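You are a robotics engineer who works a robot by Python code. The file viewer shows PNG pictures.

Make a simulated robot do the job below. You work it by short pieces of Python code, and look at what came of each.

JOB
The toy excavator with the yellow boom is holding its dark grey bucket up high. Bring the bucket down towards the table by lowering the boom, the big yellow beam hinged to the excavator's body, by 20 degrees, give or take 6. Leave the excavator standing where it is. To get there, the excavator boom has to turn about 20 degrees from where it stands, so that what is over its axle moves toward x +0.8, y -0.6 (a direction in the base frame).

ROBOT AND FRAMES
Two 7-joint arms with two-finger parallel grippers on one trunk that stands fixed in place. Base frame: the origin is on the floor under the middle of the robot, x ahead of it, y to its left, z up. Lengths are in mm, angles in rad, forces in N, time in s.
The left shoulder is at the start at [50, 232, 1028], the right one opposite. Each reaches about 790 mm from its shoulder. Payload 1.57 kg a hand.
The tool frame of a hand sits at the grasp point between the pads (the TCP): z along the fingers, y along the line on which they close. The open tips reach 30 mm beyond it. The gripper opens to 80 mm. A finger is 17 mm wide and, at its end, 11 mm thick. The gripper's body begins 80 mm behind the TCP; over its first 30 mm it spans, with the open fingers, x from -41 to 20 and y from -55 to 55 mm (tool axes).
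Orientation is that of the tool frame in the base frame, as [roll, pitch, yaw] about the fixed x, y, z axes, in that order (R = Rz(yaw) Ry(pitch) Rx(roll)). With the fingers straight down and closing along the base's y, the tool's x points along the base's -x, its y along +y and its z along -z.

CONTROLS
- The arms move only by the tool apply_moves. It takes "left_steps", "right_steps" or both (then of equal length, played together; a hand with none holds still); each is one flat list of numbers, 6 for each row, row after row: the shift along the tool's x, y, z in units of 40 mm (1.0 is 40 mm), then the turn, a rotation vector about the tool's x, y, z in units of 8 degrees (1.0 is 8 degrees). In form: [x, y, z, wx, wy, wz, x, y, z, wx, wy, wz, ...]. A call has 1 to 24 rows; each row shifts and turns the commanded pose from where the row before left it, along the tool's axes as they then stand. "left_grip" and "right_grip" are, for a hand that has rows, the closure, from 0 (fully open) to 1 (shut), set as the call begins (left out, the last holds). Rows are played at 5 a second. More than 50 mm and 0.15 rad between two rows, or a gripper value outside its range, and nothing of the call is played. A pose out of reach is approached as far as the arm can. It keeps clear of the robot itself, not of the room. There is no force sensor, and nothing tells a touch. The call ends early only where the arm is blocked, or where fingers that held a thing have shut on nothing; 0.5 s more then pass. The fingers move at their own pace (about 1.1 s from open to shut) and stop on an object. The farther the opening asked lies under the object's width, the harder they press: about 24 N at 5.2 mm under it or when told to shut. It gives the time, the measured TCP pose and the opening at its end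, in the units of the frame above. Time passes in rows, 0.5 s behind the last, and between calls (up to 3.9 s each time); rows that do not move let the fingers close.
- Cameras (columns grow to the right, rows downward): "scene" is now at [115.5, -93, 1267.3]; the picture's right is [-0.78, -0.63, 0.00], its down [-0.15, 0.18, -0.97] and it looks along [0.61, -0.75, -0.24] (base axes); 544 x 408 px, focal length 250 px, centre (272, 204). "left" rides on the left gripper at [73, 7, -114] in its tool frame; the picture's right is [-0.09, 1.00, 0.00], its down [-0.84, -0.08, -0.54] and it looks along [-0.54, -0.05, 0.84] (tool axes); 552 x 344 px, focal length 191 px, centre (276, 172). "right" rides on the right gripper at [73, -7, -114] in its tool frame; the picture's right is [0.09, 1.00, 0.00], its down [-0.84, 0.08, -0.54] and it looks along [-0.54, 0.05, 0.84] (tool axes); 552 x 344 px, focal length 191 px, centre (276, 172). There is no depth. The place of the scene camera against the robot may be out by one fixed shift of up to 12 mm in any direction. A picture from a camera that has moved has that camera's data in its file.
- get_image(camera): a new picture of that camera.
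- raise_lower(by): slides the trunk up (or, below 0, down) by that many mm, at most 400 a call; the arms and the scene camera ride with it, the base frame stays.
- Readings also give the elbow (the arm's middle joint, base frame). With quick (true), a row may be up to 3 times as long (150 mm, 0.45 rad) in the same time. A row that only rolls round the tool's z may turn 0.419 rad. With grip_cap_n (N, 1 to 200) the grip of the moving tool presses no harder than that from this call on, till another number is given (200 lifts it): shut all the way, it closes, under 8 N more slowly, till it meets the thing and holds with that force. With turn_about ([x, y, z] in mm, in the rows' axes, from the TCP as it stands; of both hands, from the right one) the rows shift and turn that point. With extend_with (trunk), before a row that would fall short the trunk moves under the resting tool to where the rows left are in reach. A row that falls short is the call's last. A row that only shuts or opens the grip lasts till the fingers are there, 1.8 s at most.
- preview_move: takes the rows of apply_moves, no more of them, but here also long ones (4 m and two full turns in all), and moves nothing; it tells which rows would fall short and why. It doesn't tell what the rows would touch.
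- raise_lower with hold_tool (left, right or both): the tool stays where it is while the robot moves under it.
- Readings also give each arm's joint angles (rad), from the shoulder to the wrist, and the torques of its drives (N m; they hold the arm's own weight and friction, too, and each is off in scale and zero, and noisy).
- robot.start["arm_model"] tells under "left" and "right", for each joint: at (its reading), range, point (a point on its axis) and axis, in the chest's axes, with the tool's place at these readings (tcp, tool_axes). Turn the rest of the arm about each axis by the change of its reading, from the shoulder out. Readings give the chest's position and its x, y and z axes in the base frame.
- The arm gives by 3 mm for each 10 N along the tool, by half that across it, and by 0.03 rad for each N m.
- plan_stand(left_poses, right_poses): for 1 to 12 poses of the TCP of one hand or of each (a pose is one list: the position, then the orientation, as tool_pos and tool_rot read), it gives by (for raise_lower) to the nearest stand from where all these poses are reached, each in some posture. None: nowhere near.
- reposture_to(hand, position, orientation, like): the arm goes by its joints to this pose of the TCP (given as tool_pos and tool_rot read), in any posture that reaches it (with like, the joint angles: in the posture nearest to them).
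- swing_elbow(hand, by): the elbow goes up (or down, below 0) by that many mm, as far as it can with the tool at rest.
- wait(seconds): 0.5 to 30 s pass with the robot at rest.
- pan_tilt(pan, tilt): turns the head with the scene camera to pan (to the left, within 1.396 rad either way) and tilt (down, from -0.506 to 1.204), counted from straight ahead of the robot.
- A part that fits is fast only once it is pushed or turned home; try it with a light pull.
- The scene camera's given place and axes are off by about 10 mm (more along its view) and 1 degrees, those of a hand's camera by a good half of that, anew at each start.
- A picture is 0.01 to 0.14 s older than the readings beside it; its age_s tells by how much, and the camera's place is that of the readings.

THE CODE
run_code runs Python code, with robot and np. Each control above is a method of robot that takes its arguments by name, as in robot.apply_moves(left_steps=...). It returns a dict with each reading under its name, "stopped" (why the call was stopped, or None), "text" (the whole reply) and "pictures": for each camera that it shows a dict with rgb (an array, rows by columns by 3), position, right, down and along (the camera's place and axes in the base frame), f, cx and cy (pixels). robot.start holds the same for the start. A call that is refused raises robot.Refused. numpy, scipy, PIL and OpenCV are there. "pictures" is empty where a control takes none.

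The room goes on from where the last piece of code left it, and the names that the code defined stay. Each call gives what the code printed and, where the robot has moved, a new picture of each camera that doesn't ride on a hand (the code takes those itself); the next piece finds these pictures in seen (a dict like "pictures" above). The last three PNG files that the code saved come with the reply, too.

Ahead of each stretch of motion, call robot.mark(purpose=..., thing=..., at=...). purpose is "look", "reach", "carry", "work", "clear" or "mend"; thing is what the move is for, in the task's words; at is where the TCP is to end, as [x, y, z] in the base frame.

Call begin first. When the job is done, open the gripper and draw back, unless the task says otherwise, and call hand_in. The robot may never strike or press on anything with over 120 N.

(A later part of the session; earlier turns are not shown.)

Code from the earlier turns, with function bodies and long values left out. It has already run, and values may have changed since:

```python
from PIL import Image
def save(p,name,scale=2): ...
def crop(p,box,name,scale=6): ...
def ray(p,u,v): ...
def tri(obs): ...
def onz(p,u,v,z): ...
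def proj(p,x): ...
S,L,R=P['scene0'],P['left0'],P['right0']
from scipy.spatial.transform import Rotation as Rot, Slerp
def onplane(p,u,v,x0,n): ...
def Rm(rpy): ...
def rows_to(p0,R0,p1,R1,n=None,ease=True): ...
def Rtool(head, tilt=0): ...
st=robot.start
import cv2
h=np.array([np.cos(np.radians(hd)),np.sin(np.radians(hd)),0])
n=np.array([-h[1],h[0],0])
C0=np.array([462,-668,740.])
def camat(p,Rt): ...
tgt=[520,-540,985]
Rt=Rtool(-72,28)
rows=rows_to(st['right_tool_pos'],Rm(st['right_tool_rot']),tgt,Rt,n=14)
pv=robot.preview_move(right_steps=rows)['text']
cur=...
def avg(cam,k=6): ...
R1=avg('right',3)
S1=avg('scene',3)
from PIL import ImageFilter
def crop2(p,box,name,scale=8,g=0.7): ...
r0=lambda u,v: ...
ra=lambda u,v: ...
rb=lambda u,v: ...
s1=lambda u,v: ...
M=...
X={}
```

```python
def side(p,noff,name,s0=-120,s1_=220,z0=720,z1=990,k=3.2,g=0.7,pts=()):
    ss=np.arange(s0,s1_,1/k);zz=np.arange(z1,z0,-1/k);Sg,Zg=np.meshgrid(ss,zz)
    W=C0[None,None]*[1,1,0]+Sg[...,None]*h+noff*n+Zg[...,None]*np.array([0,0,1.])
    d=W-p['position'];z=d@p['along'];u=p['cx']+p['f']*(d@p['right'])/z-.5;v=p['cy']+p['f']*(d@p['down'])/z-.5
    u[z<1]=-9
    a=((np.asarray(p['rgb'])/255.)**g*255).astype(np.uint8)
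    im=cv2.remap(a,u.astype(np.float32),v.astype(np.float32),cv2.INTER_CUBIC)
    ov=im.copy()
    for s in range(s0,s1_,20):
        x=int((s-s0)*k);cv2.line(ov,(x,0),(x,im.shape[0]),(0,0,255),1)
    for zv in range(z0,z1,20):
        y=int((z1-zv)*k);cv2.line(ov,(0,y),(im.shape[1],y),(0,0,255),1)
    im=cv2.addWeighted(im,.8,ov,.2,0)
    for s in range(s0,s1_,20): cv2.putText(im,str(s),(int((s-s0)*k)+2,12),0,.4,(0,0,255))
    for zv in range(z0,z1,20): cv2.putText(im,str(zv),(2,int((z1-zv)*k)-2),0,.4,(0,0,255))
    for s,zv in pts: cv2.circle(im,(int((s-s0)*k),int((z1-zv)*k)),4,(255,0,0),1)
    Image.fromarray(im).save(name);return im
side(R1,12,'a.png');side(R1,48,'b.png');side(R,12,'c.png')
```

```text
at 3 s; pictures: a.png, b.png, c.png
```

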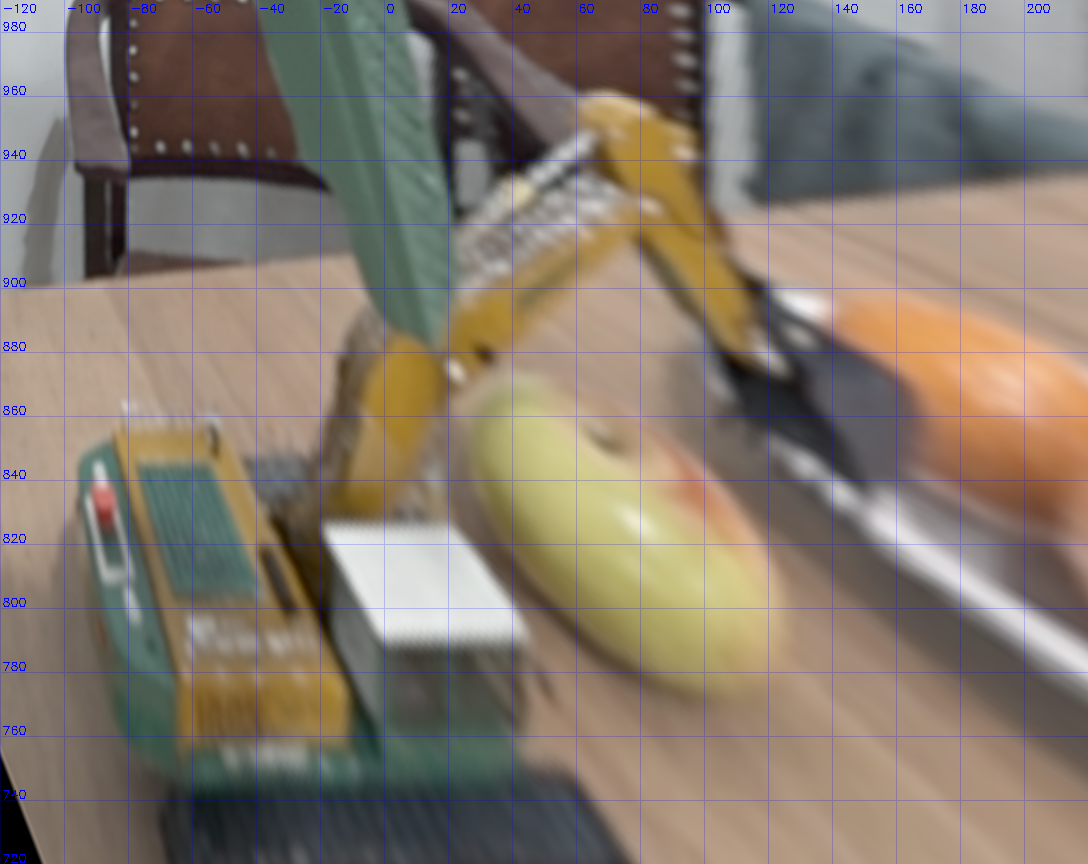

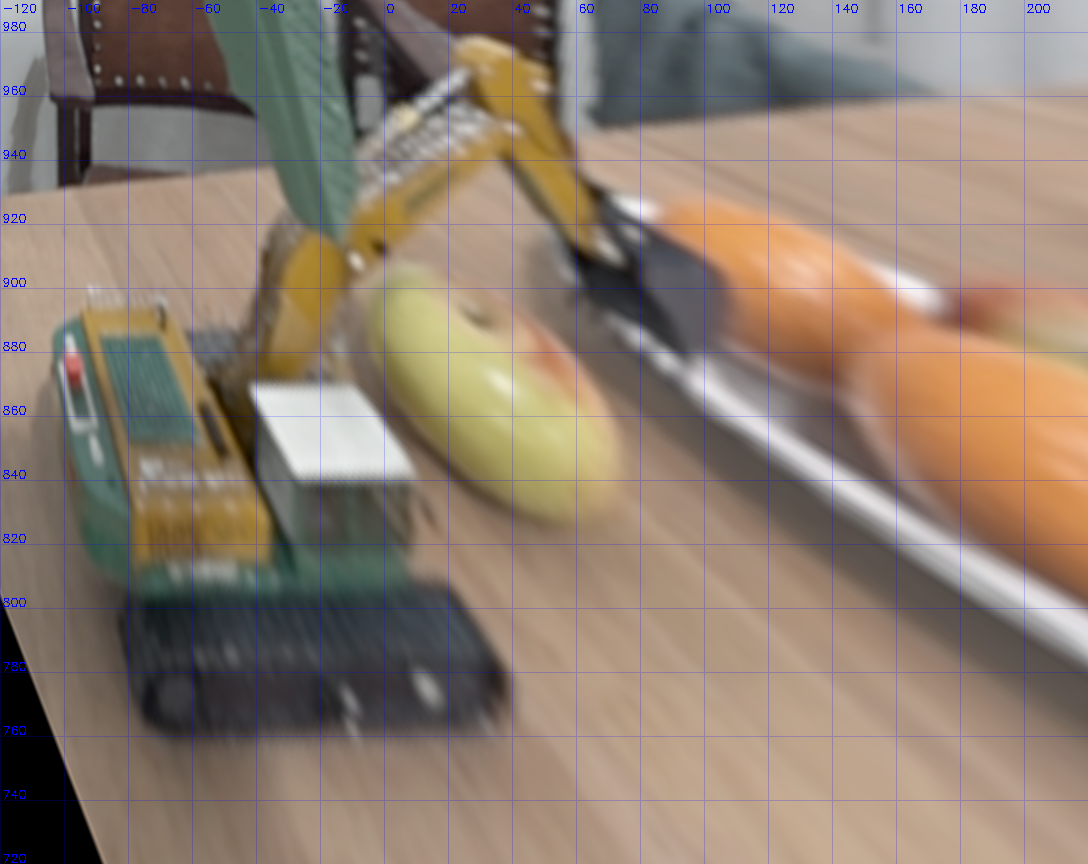

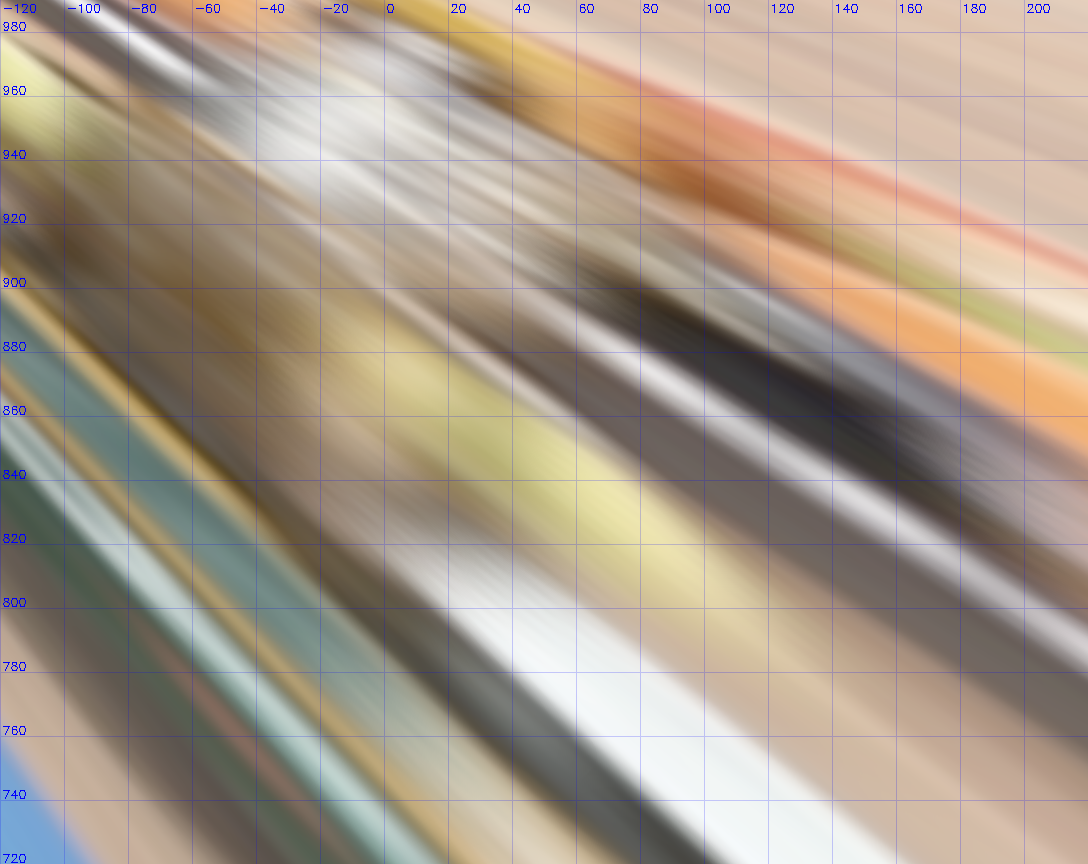

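```python
def toolpts(p,rd,pts):
    Rt=Rm(rd['right_tool_rot']);return [proj(p,np.array(rd['right_tool_pos'])+Rt@np.array(q)).round(1) for q in pts]
print(toolpts(R1,cur,[[8.5,-40,30],[-8.5,-40,30],[8.5,40,30],[-8.5,40,30],[0,0,0]]))
crop2(R1,(180,130,360,200),'a.png',6)
def top(p,z,x0=150,x1=950,y0=-1000,y1=-100,k=1.0):
    xs=np.arange(x0,x1,1/k);ys=np.arange(y1,y0,-1/k);Xg,Yg=np.meshgrid(xs,ys)
    d=np.stack([Xg,Yg,0*Xg+z],-1)-p['position'];zz=d@p['along'];u=p['cx']+p['f']*(d@p['right'])/zz-.5;v=p['cy']+p['f']*(d@p['down'])/zz-.5;u[zz<1]=-9
    return cv2.remap(np.asarray(p['rgb']).astype(np.uint8),u.astype(np.float32),v.astype(np.float32),cv2.INTER_CUBIC)
T=[top(p,750) for p in (R,R1,S1,L)]
Image.fromarray(np.hstack(T[:2])).save('b.png');Image.fromarray(np.hstack(T[2:])).save('c.png')
```

```text
[array([227.9, 137.3]), array([228.8, 155.9]), array([325.4, 145.6]), array([320.9, 163.3]), array([276.4, 169.8])]
at 3 s; pictures: a.png, b.png, c.png
```

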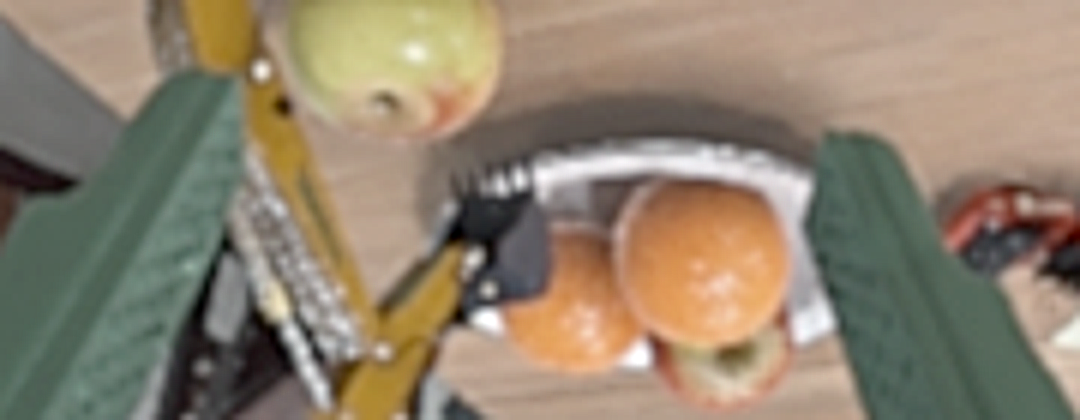

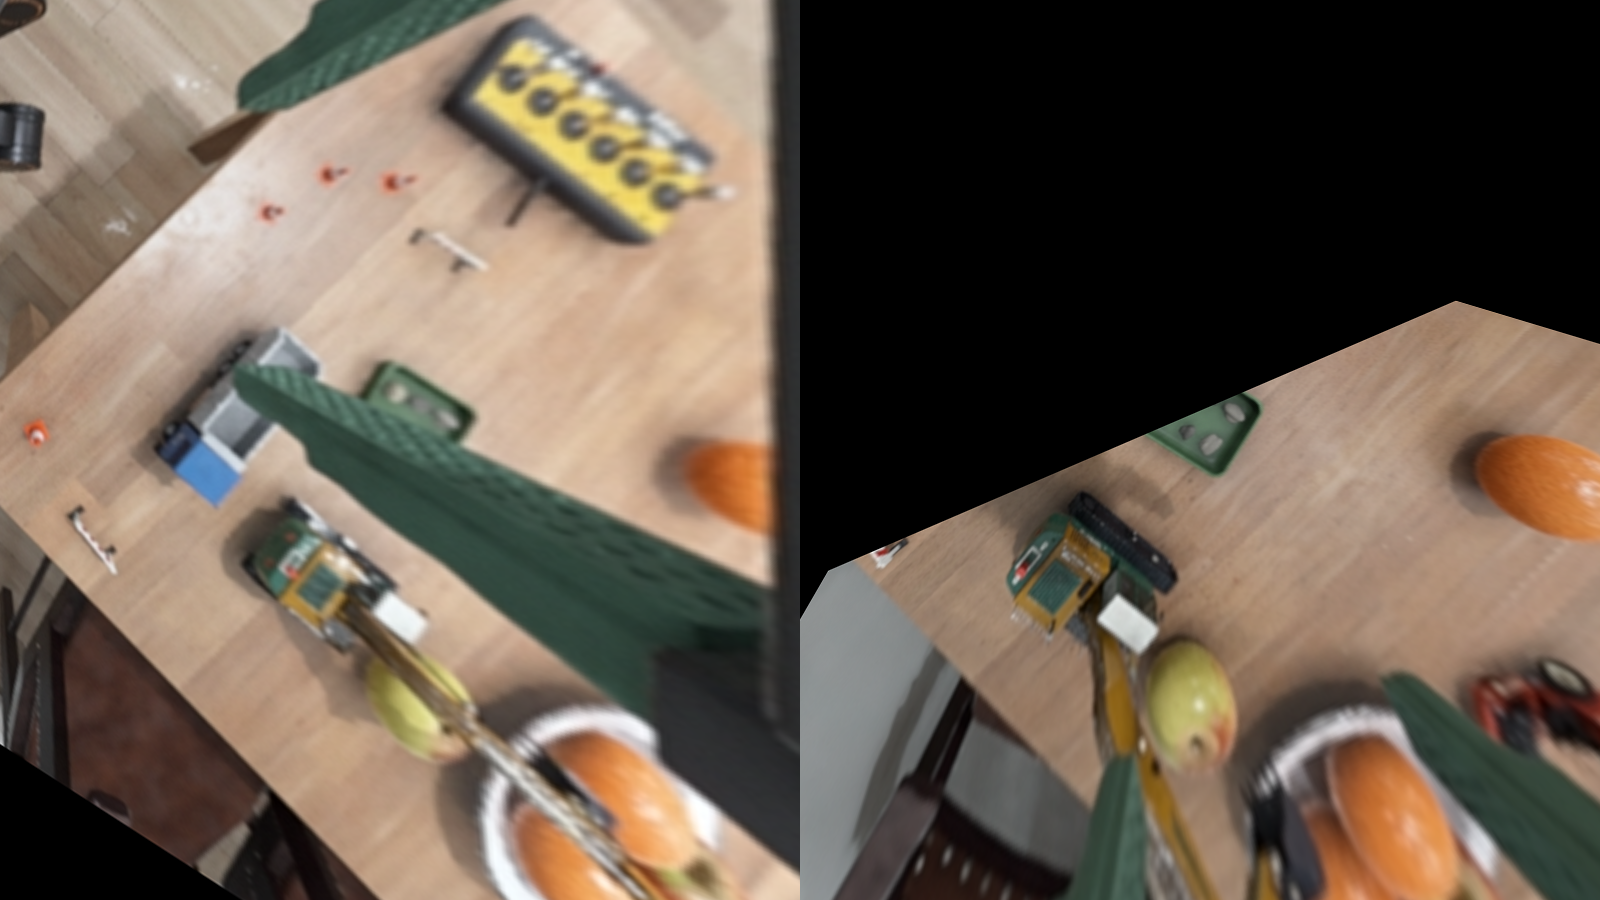

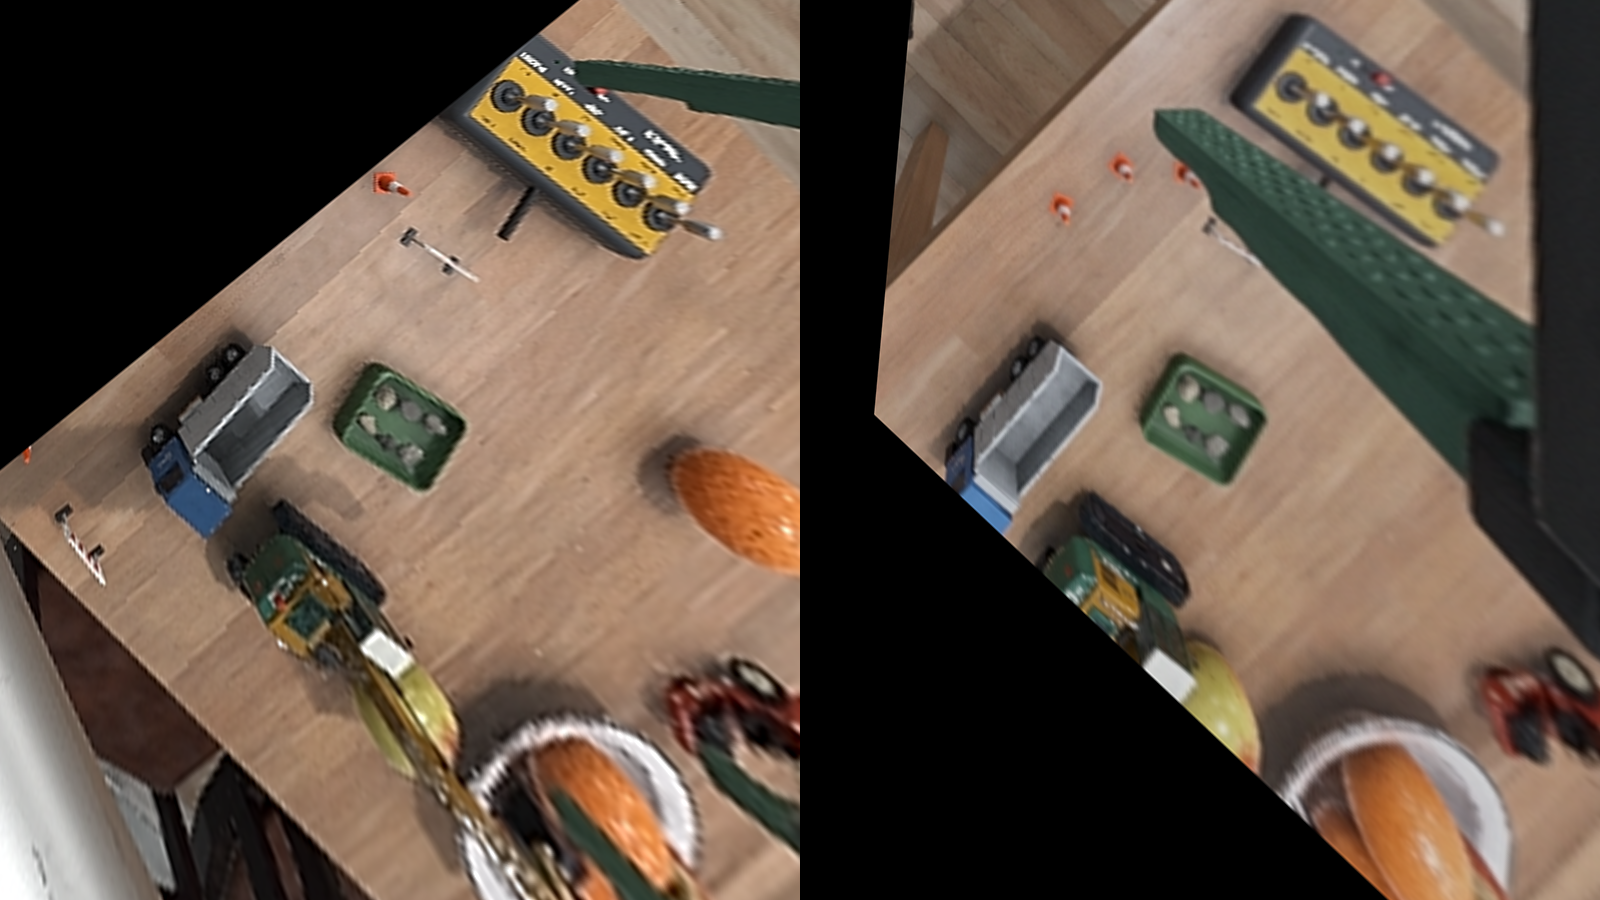

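```python
from scipy.optimize import least_squares
R['cam']='right';R1['cam']='right';S1['cam']='scene';S['cam']='scene';L['cam']='left'
def tv(p,x,y): return (p,*proj(p,[150+x,-100-y,750]))
lb=lambda u,v:(L,u/6,90+v/6)
M2=dict(M);M2.pop('trackRL');M2.pop('apple')
M2['cabFL']=M['cabFL']+[lb(79,502)];M2['cabRL']=M['cabRL']+[lb(77,418)];M2['tail']=M['tail']+[lb(65,195)]
M2['teeth']=M['teeth']+[s1(365,500)]
M2.update(bf1=[tv(R,75,516),tv(S1,63,516)],bf2=[tv(R,109,552),tv(S1,96,553)],bf3=[tv(R,415,237),tv(S1,408,238),tv(L,409,226)],bf4=[tv(R,457,266),tv(S1,449,268)],
 c3=[tv(R,391,182),tv(S1,385,184),tv(L,384,173)],c1=[tv(R,269,212),tv(L,261,206)],c2=[tv(R,329,174),tv(L,321,165)],
 sA=[tv(R,399,394),tv(S1,386,398),tv(L,388,388)],sC=[tv(R,446,421),tv(R1,436,408),tv(S1,433,424),tv(L,439,414)],sF=[tv(R1,412,444),tv(S1,411,455),tv(L,417,446)],sE=[tv(R1,388,432),tv(S1,386,440),tv(L,393,434)],
 l1=[tv(R,511,79),tv(S1,506,96),tv(L,490,87)],l6=[tv(R,667,196),tv(S1,660,215),tv(L,648,205)],ant=[tv(R,511,224),tv(S1,502,237)],
 wheel=[tv(R1,768,678),tv(S1,758,681),tv(L,770,674)],tc1=[(S1,291.7,209),(R1,304.5,235)],tc2=[(S1,193,210.5),(R1,430.5,231)],
 stem2=[(S,250+212/8,230+168/8),(R1,180+730/6,130+358/6),(R,40+303/6,120+753/6),lb(85,938)])
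fing={'right':[([6.5,-40,30],220.5,143),([-6.5,-40,30],220.8,157.5),([6.5,40,30],317.3,152),([-6.5,40,30],314.5,165)],
      'left':[([6.5,-40,30],221.5,141.5),([-6.5,-40,30],226,157),([6.5,40,30],320.5,131.5),([-6.5,40,30],320.5,147)]}
def corr(p,e):
    B=np.column_stack([p['right'],p['down'],p['along']]);B2=B@Rot.from_rotvec(e[3:6]).as_matrix()
    q=dict(p);q.update(position=p['position']+B@e[:3],right=B2[:,0],down=B2[:,1],along=B2[:,2]);return q
cams=['right','left','scene']
def BA(M2):
    keys=list(M2);x0=np.concatenate([np.zeros(18)]+[tri(M2[k])[0] for k in keys])
    def res(x):
        E={c:x[6*i:6*i+6] for i,c in enumerate(cams)};r=[];cache={}
        def cc(p):
            if id(p) not in cache: cache[id(p)]=corr(p,E[p['cam']])
            return cache[id(p)]
        for j,k in enumerate(keys):
            for p,u,v in M2[k]: r+=list((proj(cc(p),x[18+3*j:21+3*j])-[u,v])/0.6)
        for c,p in (('right',R),('left',L)):
            for q,u,v in fing[c]: r+=list((proj(cc(p),np.array(st[c+'_tool_pos'])+Rm(st[c+'_tool_rot'])@q)-[u,v])/1.5)
        for c in cams:
            sg=(10,.017) if c=='scene' else (5,.009)
            r+=list(E[c][:3]/sg[0])+list(E[c][3:]/sg[1])
        return np.array(r)
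    so=least_squares(res,x0,loss='soft_l1',x_scale='jac');x=so.x
    print('rms',np.sqrt(np.mean(so.fun**2)))
    return {c:x[6*i:6*i+6] for i,c in enumerate(cams)},{k:x[18+3*j:21+3*j] for j,k in enumerate(keys)}
E,X=BA(M2)
snz=lambda x:np.array([(x-C0)@h,(x-C0)@n,x[2]]).round(1)
for c in cams: print(c,E[c][:3].round(1),np.degrees(E[c][3:]).round(2))
for k in X: print(k,snz(X[k]),[round(float(np.linalg.norm(proj(corr(p,E[p['cam']]),X[k])-[u,v])),1) for p,u,v in M2[k]])
cc=lambda p:corr(p,E[p['cam']])
sil=[rb(385,280),rb(525,150),rb(668,300),rb(530,424),rb(425,190),rb(625,195),rb(632,385),rb(425,375),r0(298,460),r0(430,365),r0(340,395),r0(330,525),r0(520,578),r0(570,530),r0(500,378),s1(356,600),s1(512,605),s1(400,538),s1(490,658),lb(180,545),lb(140,480),lb(130,605),lb(50,626)]
def ar(x): 
    out=[]
    for p,u,v in sil:
        o,d=ray(cc(p),u,v);w=x[:3]-o;out.append(np.linalg.norm(w-d*(w@d))-x[3])
    return out
so=least_squares(ar,[532,-760,786,36]);AP=so.x;print('apple',snz(AP[:3]),AP[3],np.round(so.fun,1))
```

```text
rms 0.5343552045505877
right [ 5.7 -3.  -1. ] [-0.32  0.48 -0.36]
left [2.9 5.8 3.6] [-0.25 -0.3   0.62]
scene [-11.8   9.6  -2.1] [ 0.68 -0.47 -0.3 ]
cabRR [-19.   22.9 828.7] [0.3, 0.1, 0.5]
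cabRL [-18.4  46.1 827.3] [0.3, 0.2, 0.9, 0.3]
cabFL [ 20.7  46.9 829.8] [0.1, 0.2, 0.5, 0.2]
cabFR [ 22.2  22.9 828.4] [0.5, 0.5, 0.2]
sw [-81.1   4.3 817.6] [0.4, 0.1, 0.2]
gRR [-65.8  -6.7 815.2] [0.6, 0.2, 0.3]
gRL [-65.9  26.8 815. ] [0.3, 0.3, 0.3]
gFL [-39.1  26.2 813.1] [0.0, 0.0]
gFR [-39.5  -6.7 814.8] [0.6, 0.3, 0.2]
top [ 85.4  11.3 953.1] [0.2, 0.3, 0.6]
pin [ 22.3  22.2 877. ] [0.7, 0.6]
teeth [144.7  16.5 832.2] [0.5, 1.2, 1.9]
tail [-87.1  24.4 801.4] [0.4, 0.3, 0.3, 0.3]
stem [111.2 -15.1 814. ] [0.4, 0.4]
rod [ 76.4  11.7 942.6] [0.1, 0.1]
bf1 [-221.7 -100.9  750.6] [0.0, 0.0]
bf2 [-175.3 -105.8  754. ] [0.2, 0.3]
bf3 [-135.3  330.3  751.1] [0.2, 0.2, 0.1]
bf4 [-87.6 332.6 754.3] [0.0, 0.0]
c3 [-189.5  356.4  753.3] [0.4, 0.2, 0.2]
c1 [-265.3  255.4  752.9] [0.1, 0.1]
c2 [-242.4  323.9  750.8] [0.0, 0.0]
sA [-59.3 195.  760. ] [0.7, 0.1, 0.5]
sC [ -9.5 207.6 763. ] [1.4, 0.7, 1.1, 0.2]
sF [ -3.  167.2 759.1] [0.2, 0.0, 0.3]
sE [-27.5 161.1 757.1] [0.2, 0.7, 0.4]
l1 [-182.2  482.7  783.9] [0.1, 0.2, 0.2]
l6 [ -5.5 487.  788.2] [0.1, 0.2, 0.2]
ant [-90.5 383.3 775.7] [0.1, 0.1]
wheel [384.  211.9 771.4] [0.1, 0.3, 0.1]
tc1 [1230.6 -298.8  769.7] [0.5, 0.4]
tc2 [1478.8  486.9  734.8] [0.1, 0.1]
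stem2 [329.   27.7 829.4] [0.4, 0.5, 0.3, 0.4]
apple [115.2 -16.9 783.9] 37.60477401810823 [ 0.6 -0.3 -0.4 -2.4  0.2 -1.  -1.  -1.7  2.1  1.6  3.2 -3.3  3.4  0.6
 -1.5  0.3  1.5 -2.6 -0.6  0.1 -3.7  2.7  2.1]
at 3 s; pictures: none, as the robot has not moved
```

```python
crop2(R1,(240,145,285,190),'a.png',20)
side(cc(R1),19.5,'b.png',s0=-60,s1_=120,z0=770,z1=970,k=5.5,g=0.55)
crop2(S1,(280,240,330,325),'c.png',12)
```

```text
at 3 s; pictures: a.png, b.png, c.png
```

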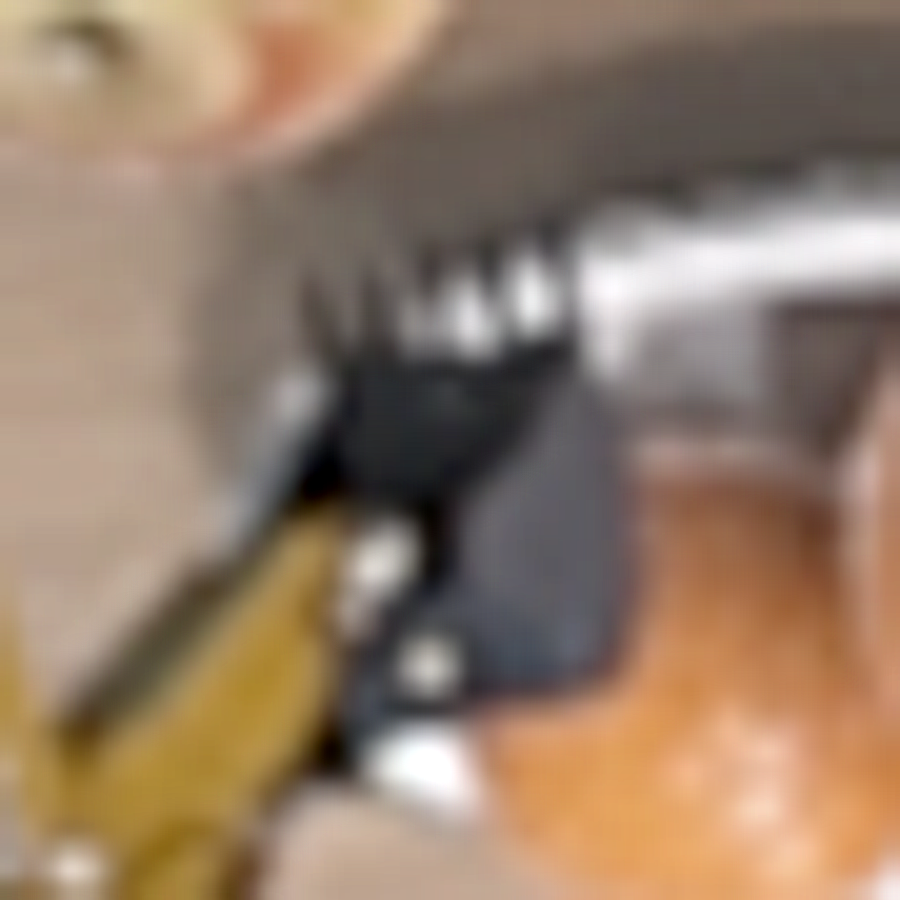

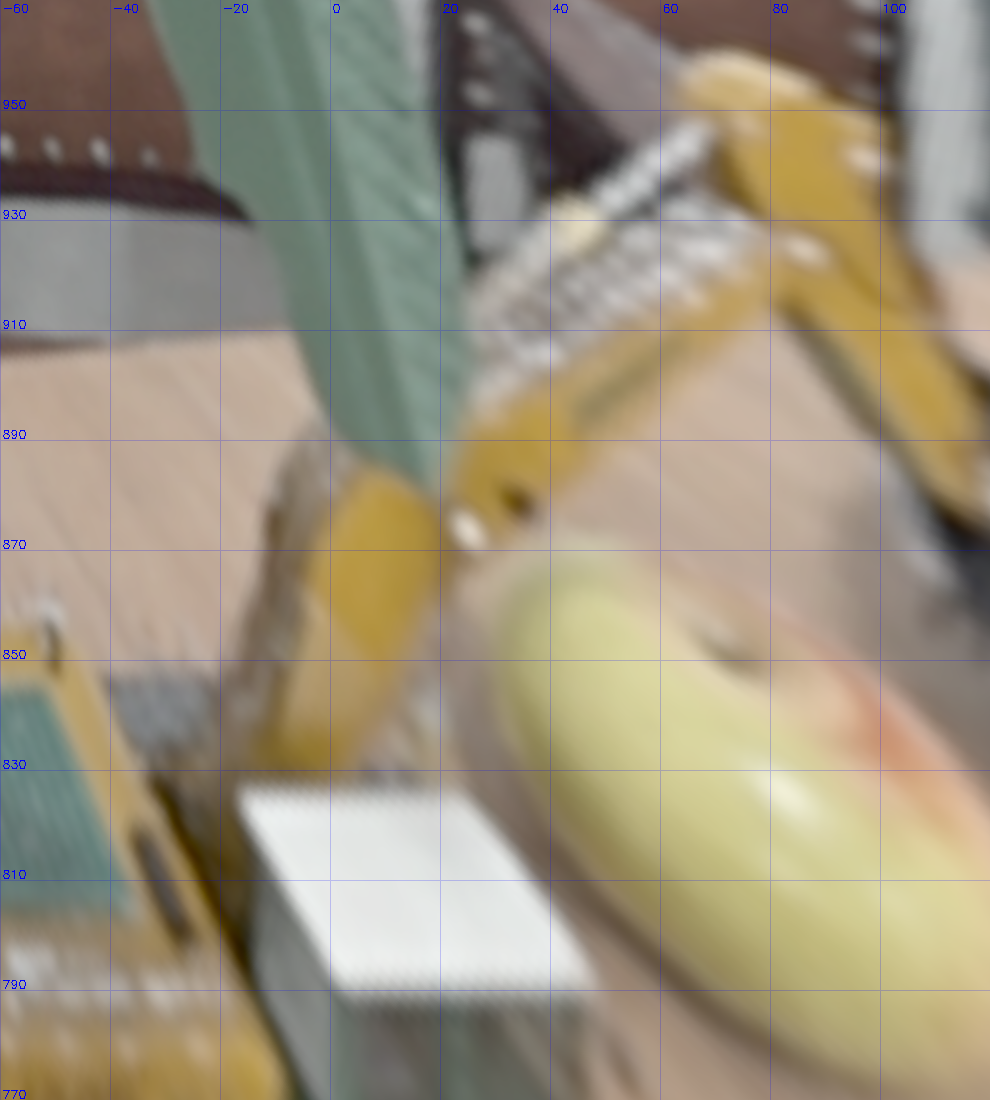

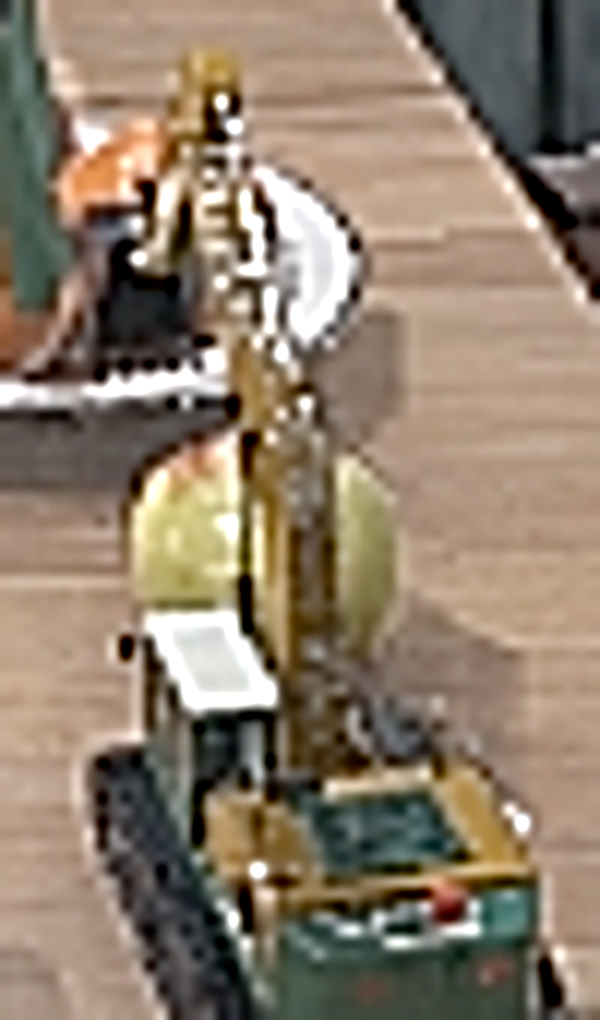

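```python
def W(s,nn,z): return C0*[1,1,0]+s*h+nn*n+np.array([0,0,z])
tc=onplane(cc(R1),261.5,157.4,W(0,12,0),n);print('mid tooth',snz(tc))
for u,v in((305,268),(552,228)): print('outer tooth',snz(onz(cc(R1),240+u/20,145+v/20,tc[2])))
HS,HZ=-16,797
def rot2(s,z,a):
    a=np.radians(a);ds,dz=s-HS,z-HZ;return HS+ds*np.cos(a)+dz*np.sin(a),HZ-ds*np.sin(a)+dz*np.cos(a)
for a in (0,5,10,15,20,25):
    s,z=rot2(snz(tc)[0],tc[2],a);print(a,round(s),round(z),'gap',round(np.linalg.norm(W(s,-3,z)-AP[:3])-AP[3],1))
print('bowl rim',snz(onz(cc(R1),268,157,790)),snz(onz(cc(R1),255,163,790)))
def chain(poses):
    rows=[]
    for (p0,R0_),(p1,R1_) in zip(poses,poses[1:]):
        rows+=list(R0_.T@(p1-p0)/40)+list(Rot.from_matrix(R0_.T@R1_).as_rotvec()/np.radians(8))
    return [float(x) for x in rows]
pose=lambda rd:(np.array(rd['right_tool_pos']),Rm(rd['right_tool_rot']))
for T0 in (40,45,50,55):
    G=W(35,11,892);Rg=Rtool(-38.6,T0);pre=G-85*Rg[:,2]
    ps=[pose(cur),(pre,Rg),(G,Rg)]
    for a in (8,16,20,25):
        s,z=rot2(35,892,a);ps.append((W(s,11,z),Rtool(-38.6,T0-a)))
    print(T0,robot.preview_move(right_steps=chain(ps))['text'])
```

```text
mid tooth [138.3  12.  831.4]
outer tooth [136.2  -2.1 831.4]
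outer tooth [140.2  25.5 831.4]
0 138 831 gap 17.1
5 141 818 gap 7.1
10 142 804 gap -1.3
15 142 790 gap -6.7
20 141 777 gap -7.6
25 138 763 gap -3.4
bowl rim [195.9  -8.8 790. ] [206.4 -54.  790. ]
40 right hand would fall short: row 4, 5, 6 (row 4: joint 1, 7 at its end (1 is at the shoulder); short by 3.0 mm and 0.017 rad; no clear posture reaches the last pose from here; it does with the tool turned by [-0.332, -0.419, 0.0] rad about the base axes; with extend_with the robot looks for a place from which the rows are in reach)
45 right hand would fall short: row 5, 6 (row 5: joint 1, 7 at its end (1 is at the shoulder); short by 4.0 mm and 0.035 rad; no clear posture reaches the last pose from here; it does with the tool turned by [-0.332, -0.419, 0.0] rad about the base axes; with extend_with the robot looks for a place from which the rows are in reach)
50 right hand would fall short: row 6 (row 6: joint 1, 7 at its end (1 is at the shoulder); short by 7.0 mm and 0.052 rad; another posture of the arm reaches the last pose; with extend_with the robot looks for a place from which the rows are in reach)
55 every row is in reach
at 3 s; pictures: scene
```

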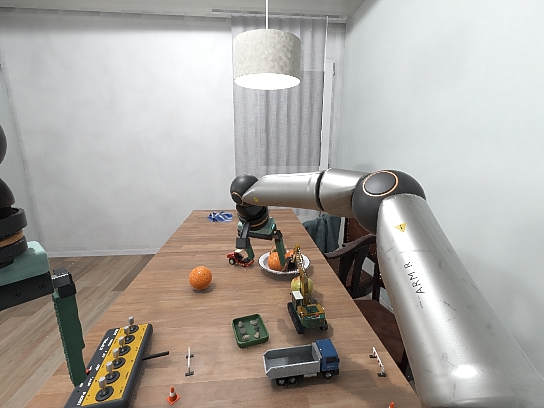

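```python
def ovl(p,c,half,scale,sph=None,pts=(),g=0.8):
    q=cc(p);u0,v0=(proj(q,c)-half).round().astype(int)
    a=((np.asarray(p['rgb'])/255.)**g*255).astype(np.uint8)
    im=np.array(Image.fromarray(a).crop((u0,v0,u0+2*half,v0+2*half)).resize((2*half*scale,)*2,Image.BICUBIC))
    f=lambda x:tuple(int(t) for t in ((proj(q,x)-[u0,v0])*scale).round())
    if sph is not None:
        w=sph[:3]-q['position'];D=np.linalg.norm(w);w/=D;e1=np.cross(w,[0,0,1]);e1/=np.linalg.norm(e1);e2=np.cross(w,e1);rr=sph[3]/np.sqrt(1-(sph[3]/D)**2)
        for t in np.linspace(0,2*np.pi,36): cv2.circle(im,f(sph[:3]+rr*(np.cos(t)*e1+np.sin(t)*e2)),2,(0,0,255),-1)
    for x in pts: cv2.circle(im,f(x),3,(255,0,0),-1)
    print('origin',u0,v0,scale);return im
path=[W(*np.insert(rot2(138.3,831.4,a),1,nn)) for a in (0,5,10,15,20) for nn in (-2,26)]
c=AP[:3]+[5,0,10]
A=[ovl(R1,c,40,7,AP,path),ovl(R,c,28,10,AP,path),ovl(S1,c,20,14,AP,path),ovl(L,c,28,10,AP,path)]
Image.fromarray(np.vstack([np.hstack(A[:2]),np.hstack(A[2:])])).save('a.png')
```

```text
origin 208 101 7
origin 82 165 10
origin 281 263 14
origin -25 154 10
at 3 s; pictures: a.png
```

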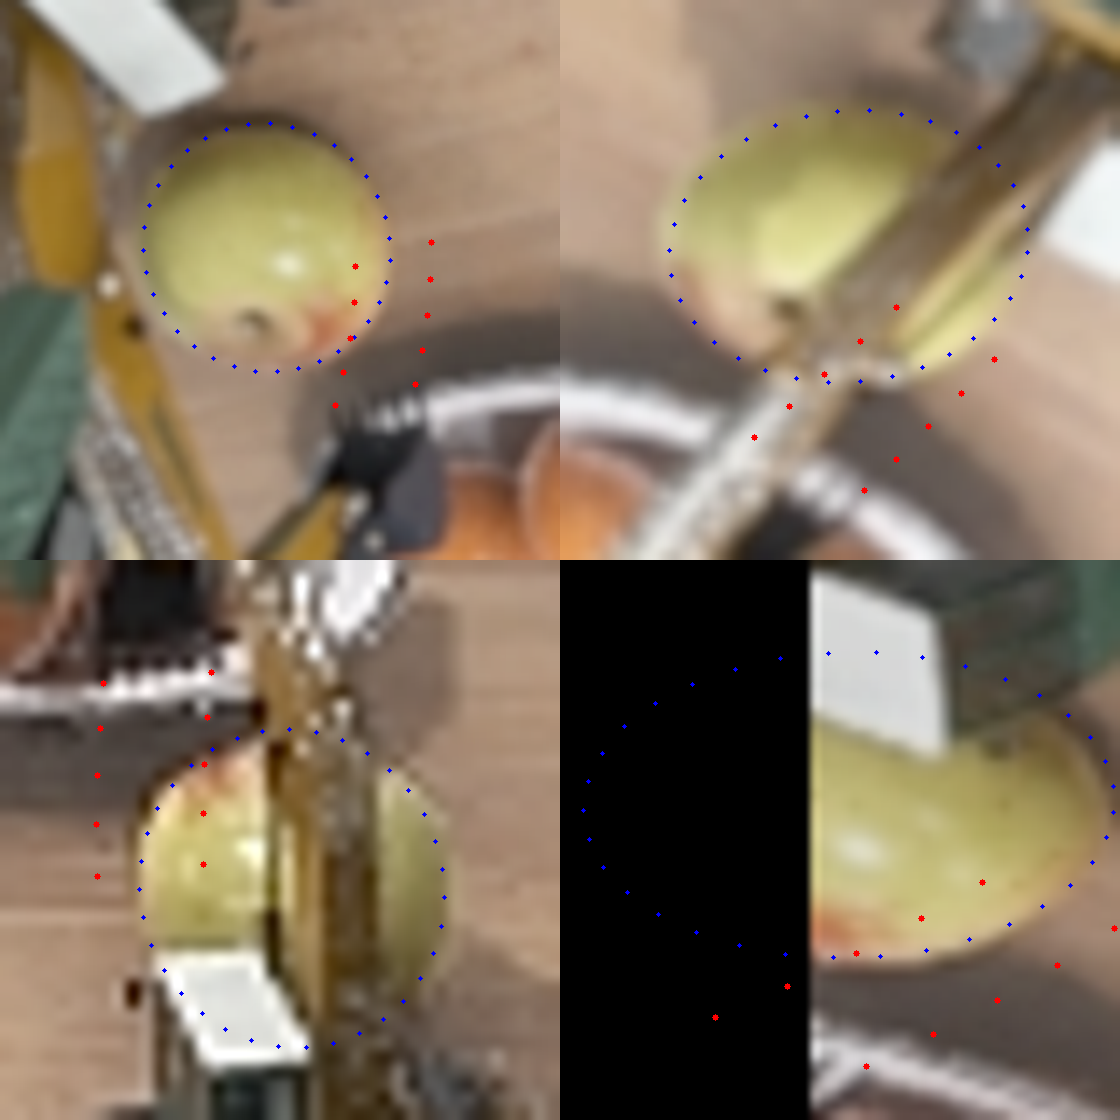

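```python
crop2(R,(85,195,130,240),'a.png',20)
for o in ([(R1,267.6,156.4),(R,117.5,212.8),(S1,288.7,271.9)],[(R1,267.6,156.4),(R,112.8,211),(S1,288.7,271.9)],[(R1,267.6,156.4),(S1,288.7,271.9)]):
    x,e=tri([(cc(p),u,v) for p,u,v in o]);print(snz(x),e)
def tops(p,z,k=2.,s0=-150,s1_=350,n0=-200,n1=250):
    ss=np.arange(s0,s1_,1/k);nn=np.arange(n1,n0,-1/k);Sg,Ng=np.meshgrid(ss,nn)
    d=C0*[1,1,0]+Sg[...,None]*h+Ng[...,None]*n+[0,0,z]-p['position'];zz=d@p['along'];u=p['cx']+p['f']*(d@p['right'])/zz-.5;v=p['cy']+p['f']*(d@p['down'])/zz-.5;u[zz<1]=-9
    im=cv2.remap(np.asarray(p['rgb']).astype(np.uint8),u.astype(np.float32),v.astype(np.float32),cv2.INTER_CUBIC);ov=im.copy()
    for s in range(s0,s1_,50): cv2.line(ov,(int((s-s0)*k),0),(int((s-s0)*k),9999),(0,0,255));cv2.putText(im,str(s),(int((s-s0)*k)+2,12),0,.4,(0,0,255))
    for q in range(n0,n1,50): cv2.line(ov,(0,int((n1-q)*k)),(9999,int((n1-q)*k)),(0,0,255));cv2.putText(im,str(q),(2,int((n1-q)*k)-2),0,.4,(0,0,255))
    return cv2.addWeighted(im,.8,ov,.2,0)
Image.fromarray(tops(cc(R1),750)).save('b.png')
```

```text
[126.8  31.4 836.1] [4.7, 6.0, 3.5]
[145.9  21.5 824. ] [2.4, 4.8, 2.5]
[144.3  22.9 827.8] [0.4, 0.4]
at 3 s; pictures: a.png, b.png
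```

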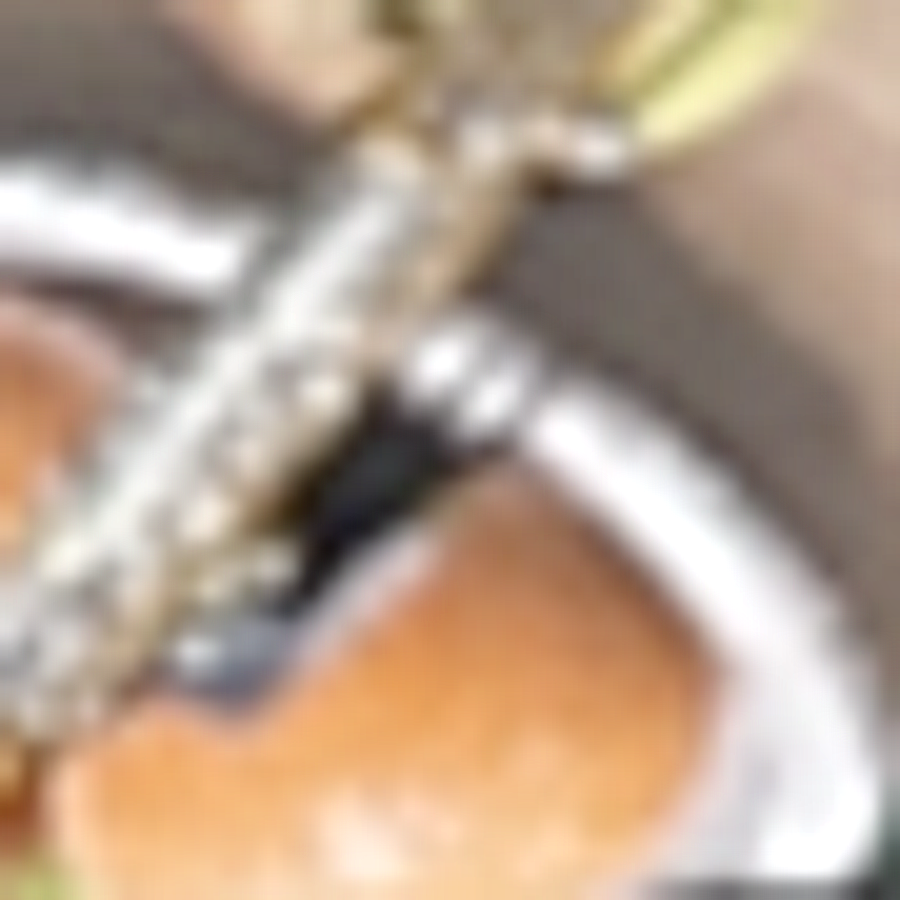

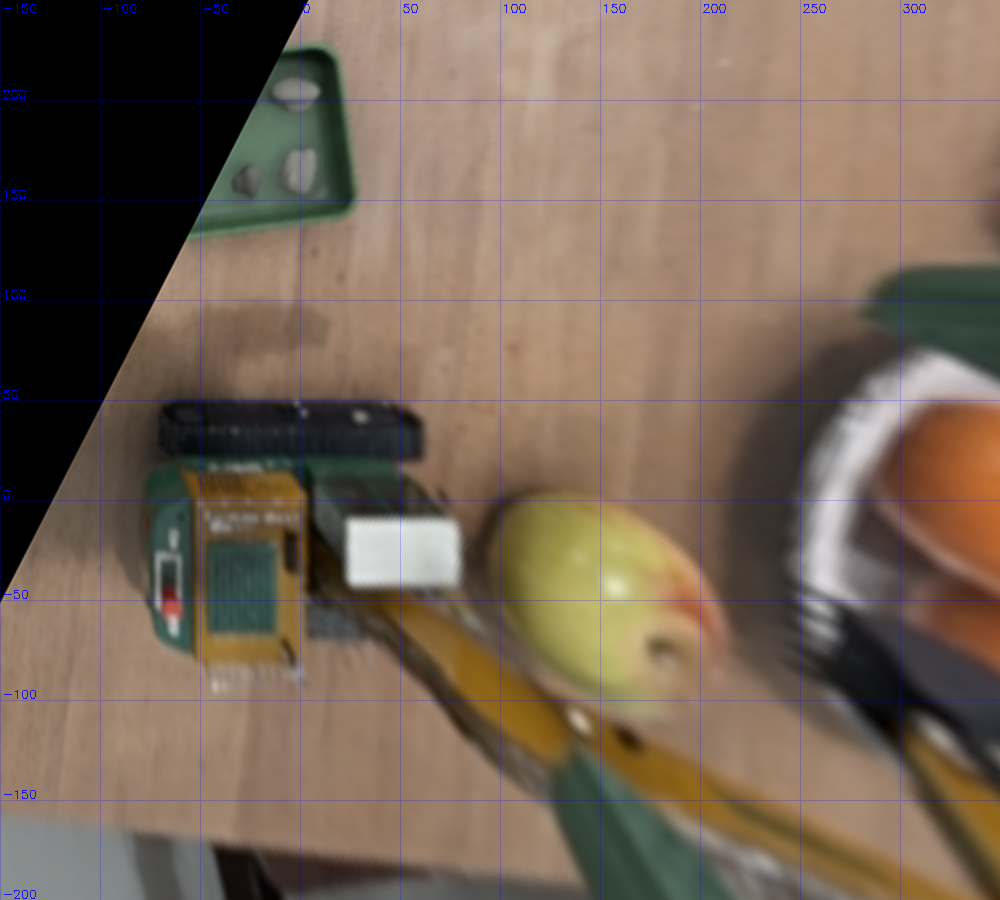

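```python
oR1=lambda u,v:(R1,208+u/7,101+v/7);oR=lambda u,v:(R,82+(u-560)/10,165+v/10);oS=lambda u,v:(S1,281+u/14,263+(v-560)/14);oL=lambda u,v:(L,-25+(u-560)/10,154+(v-560)/10)
sil=[oR1(141,245),oR1(265,124),oR1(391,255),oR1(270,363),oR1(178,160),oR1(352,160),oR1(355,338),oR1(185,330),
 oR(658,240),oR(840,100),oR(720,140),oR(695,322),oR(920,376),oR(990,335),oR(925,117),oR(750,362),
 oS(135,880),oS(452,895),oS(215,745),oS(155,795),oS(412,790),oS(415,990),oS(385,1020),oL(1108,820),oL(1065,730),oL(1040,925),oL(900,967)]
def er(x):
    out=[];D=np.array([1,1,x[3]/x[4]])
    for p,u,v in sil:
        o,d=ray(cc(p),u,v);w=(x[:3]-o)*D;d=d*D;d/=np.linalg.norm(d);out.append(np.linalg.norm(w-d*(w@d))-x[3])
    return out+[(x[2]-x[4]-748)/3]
so=least_squares(er,[*AP[:3],38,35]);AE=so.x;print(snz(AE[:3]),AE[3:].round(1),np.round(so.fun,1))
for yaw in (25,30,35,40):
  for T in (55,60,65):
    Ra=Rtool(-39+yaw,T);p=AE[:3]-36*Ra[:,2]
    po=lambda p,Rr:[*map(float,p),*map(float,Rot.from_matrix(Rr).as_euler('xyz'))]
    r=robot.plan_stand(right_poses=[po(p-70*Ra[:,2],Ra),po(p,Ra),po(p-22*n-8*h,Ra)])
    print(yaw,T,r['text'][:100].replace('\n',' '),'|',robot.preview_move(right_steps=chain([pose(cur),(p-70*Ra[:,2],Ra),(p,Ra)]))['text'][:110])
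```

```text
[116.7 -17.6 783.1] [39.8 35.1] [-1.   0.6 -2.2 -2.2 -1.  -0.2 -1.1 -1.9  1.1  2.1  0.8  0.3  1.2  0.6
  1.3  0.4 -0.9 -0.3  1.1  0.9  0.1 -0.5  0.5 -1.2 -1.2  0.9  2.1  0. ]
25 55 by: None | right hand would fall short: row 1, 2 (row 1: joint 7 at its end (1 is at the shoulder); short by 44.0 mm and 
25 60 by: -100.0 | right hand would fall short: row 1, 2 (row 1: joint 7 at its end (1 is at the shoulder); short by 43.0 mm and 
25 65 by: -100.0 | right hand would fall short: row 2 (row 2: joint 1 at its end (1 is at the shoulder); short by 25.0 mm and 0.0
30 55 by: None | right hand would fall short: row 1, 2 (row 1: joint 7 at its end (1 is at the shoulder); short by 63.0 mm and 
30 60 by: None | right hand would fall short: row 1, 2 (row 1: joint 7 at its end (1 is at the shoulder); short by 59.0 mm and 
30 65 by: None | right hand would fall short: row 1, 2 (row 1: joint 7 at its end (1 is at the shoulder); short by 58.0 mm and 
35 55 by: None | right hand would fall short: row 1, 2 (row 1: joint 7 at its end (1 is at the shoulder); short by 76.0 mm and 
35 60 by: None | right hand would fall short: row 1, 2 (row 1: joint 7 at its end (1 is at the shoulder); short by 77.0 mm and 
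35 65 by: None | right hand would fall short: row 1, 2 (row 1: joint 7 at its end (1 is at the shoulder); short by 77.0 mm and 
40 55 by: None | right hand would fall short: row 1, 2 (row 1: joint 7 at its end (1 is at the shoulder); short by 90.0 mm and 
40 60 by: None | right hand would fall short: row 1, 2 (row 1: joint 7 at its end (1 is at the shoulder); short by 91.0 mm and 
40 65 by: None | right hand would fall short: row 1, 2 (row 1: joint 7 at its end (1 is at the shoulder); short by 93.0 mm and
at 3 s; pictures: scene
```

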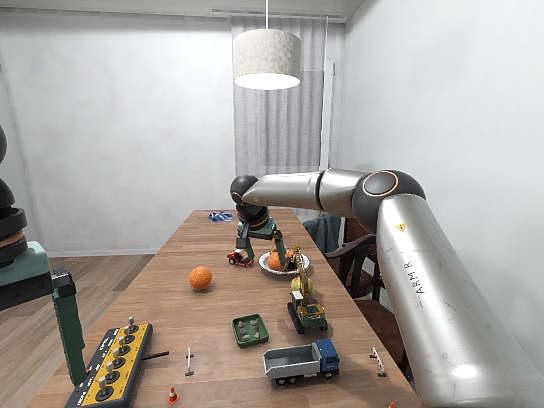

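```python
T0=55;HD=-38.8
G=W(35,11,892);Rg=Rtool(HD,T0);pre=G-82*Rg[:,2]
cmd=(np.array(tgt,float),Rt)
rows=rows_to(*pose(cur),pre,Rg,n=10)
pv=robot.preview_move(right_steps=rows)['text'];print(pv)
if 'every row' in pv:
    robot.mark(purpose='reach',thing='excavator boom',at=[float(x) for x in pre])
    cur=robot.apply_moves(right_steps=rows,right_grip=0.4);print(cur['text']);print(pre,snz(np.array(cur['right_tool_pos'])))
    def shot(c):
        p=robot.get_image(camera=c)['pictures'][c];p['cam']=c;return p
    R2=shot('right');S2=shot('scene');L2=shot('left')
    save(R2,'a.png');crop2(S2,(260,200,390,350),'b.png',7);crop2(R2,(200,0,360,200),'c.png',5)
```

```text
every row is in reach
clock: 5.6
left_tool_pos: [405.7, -72.1, 1055.4]
left_tool_rot: [-3.139, -0.001, -3.139]
left_gripper_width: 80.0
left_joint angles: [2.047, -0.119, -1.379, 1.035, -1.211, 1.908, -1.878]
left_joint torques: [12.56, 2.14, 4.74, -0.79, -0.08, -0.03, -0.16]
left_elbow: [309.2, 179.3, 1162.3]
right_tool_pos: [441.6, -641.0, 941.4]
right_tool_rot: [3.135, 0.957, 2.462]
right_gripper_width: 48.1
right_joint angles: [0.33, 1.97, -0.574, 1.77, -2.149, 0.668, -1.93]
right_joint torques: [3.46, 12.62, 5.45, -2.21, -0.36, -0.23, 0.02]
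right_elbow: [32.6, -507.5, 1132.8]
right joints allow a turn about the tool's z of: [5.236, -2.269]
trunk travel left (down, up): [-197.0, 246.0]
chest position: [-0.1, -0.9, 1027.0]
chest axes: [[1.0, 0.0, 0.0001], [0.0, 1.0, 0.0001], [-0.0001, -0.0001, 1.0]]
head pan, tilt: [-0.888, 0.237]
[ 443.7741374  -639.38833708  939.03326778] [-32.8   8.1 941.4]
at 6 s; pictures: scene, a.png, b.png, c.png
```

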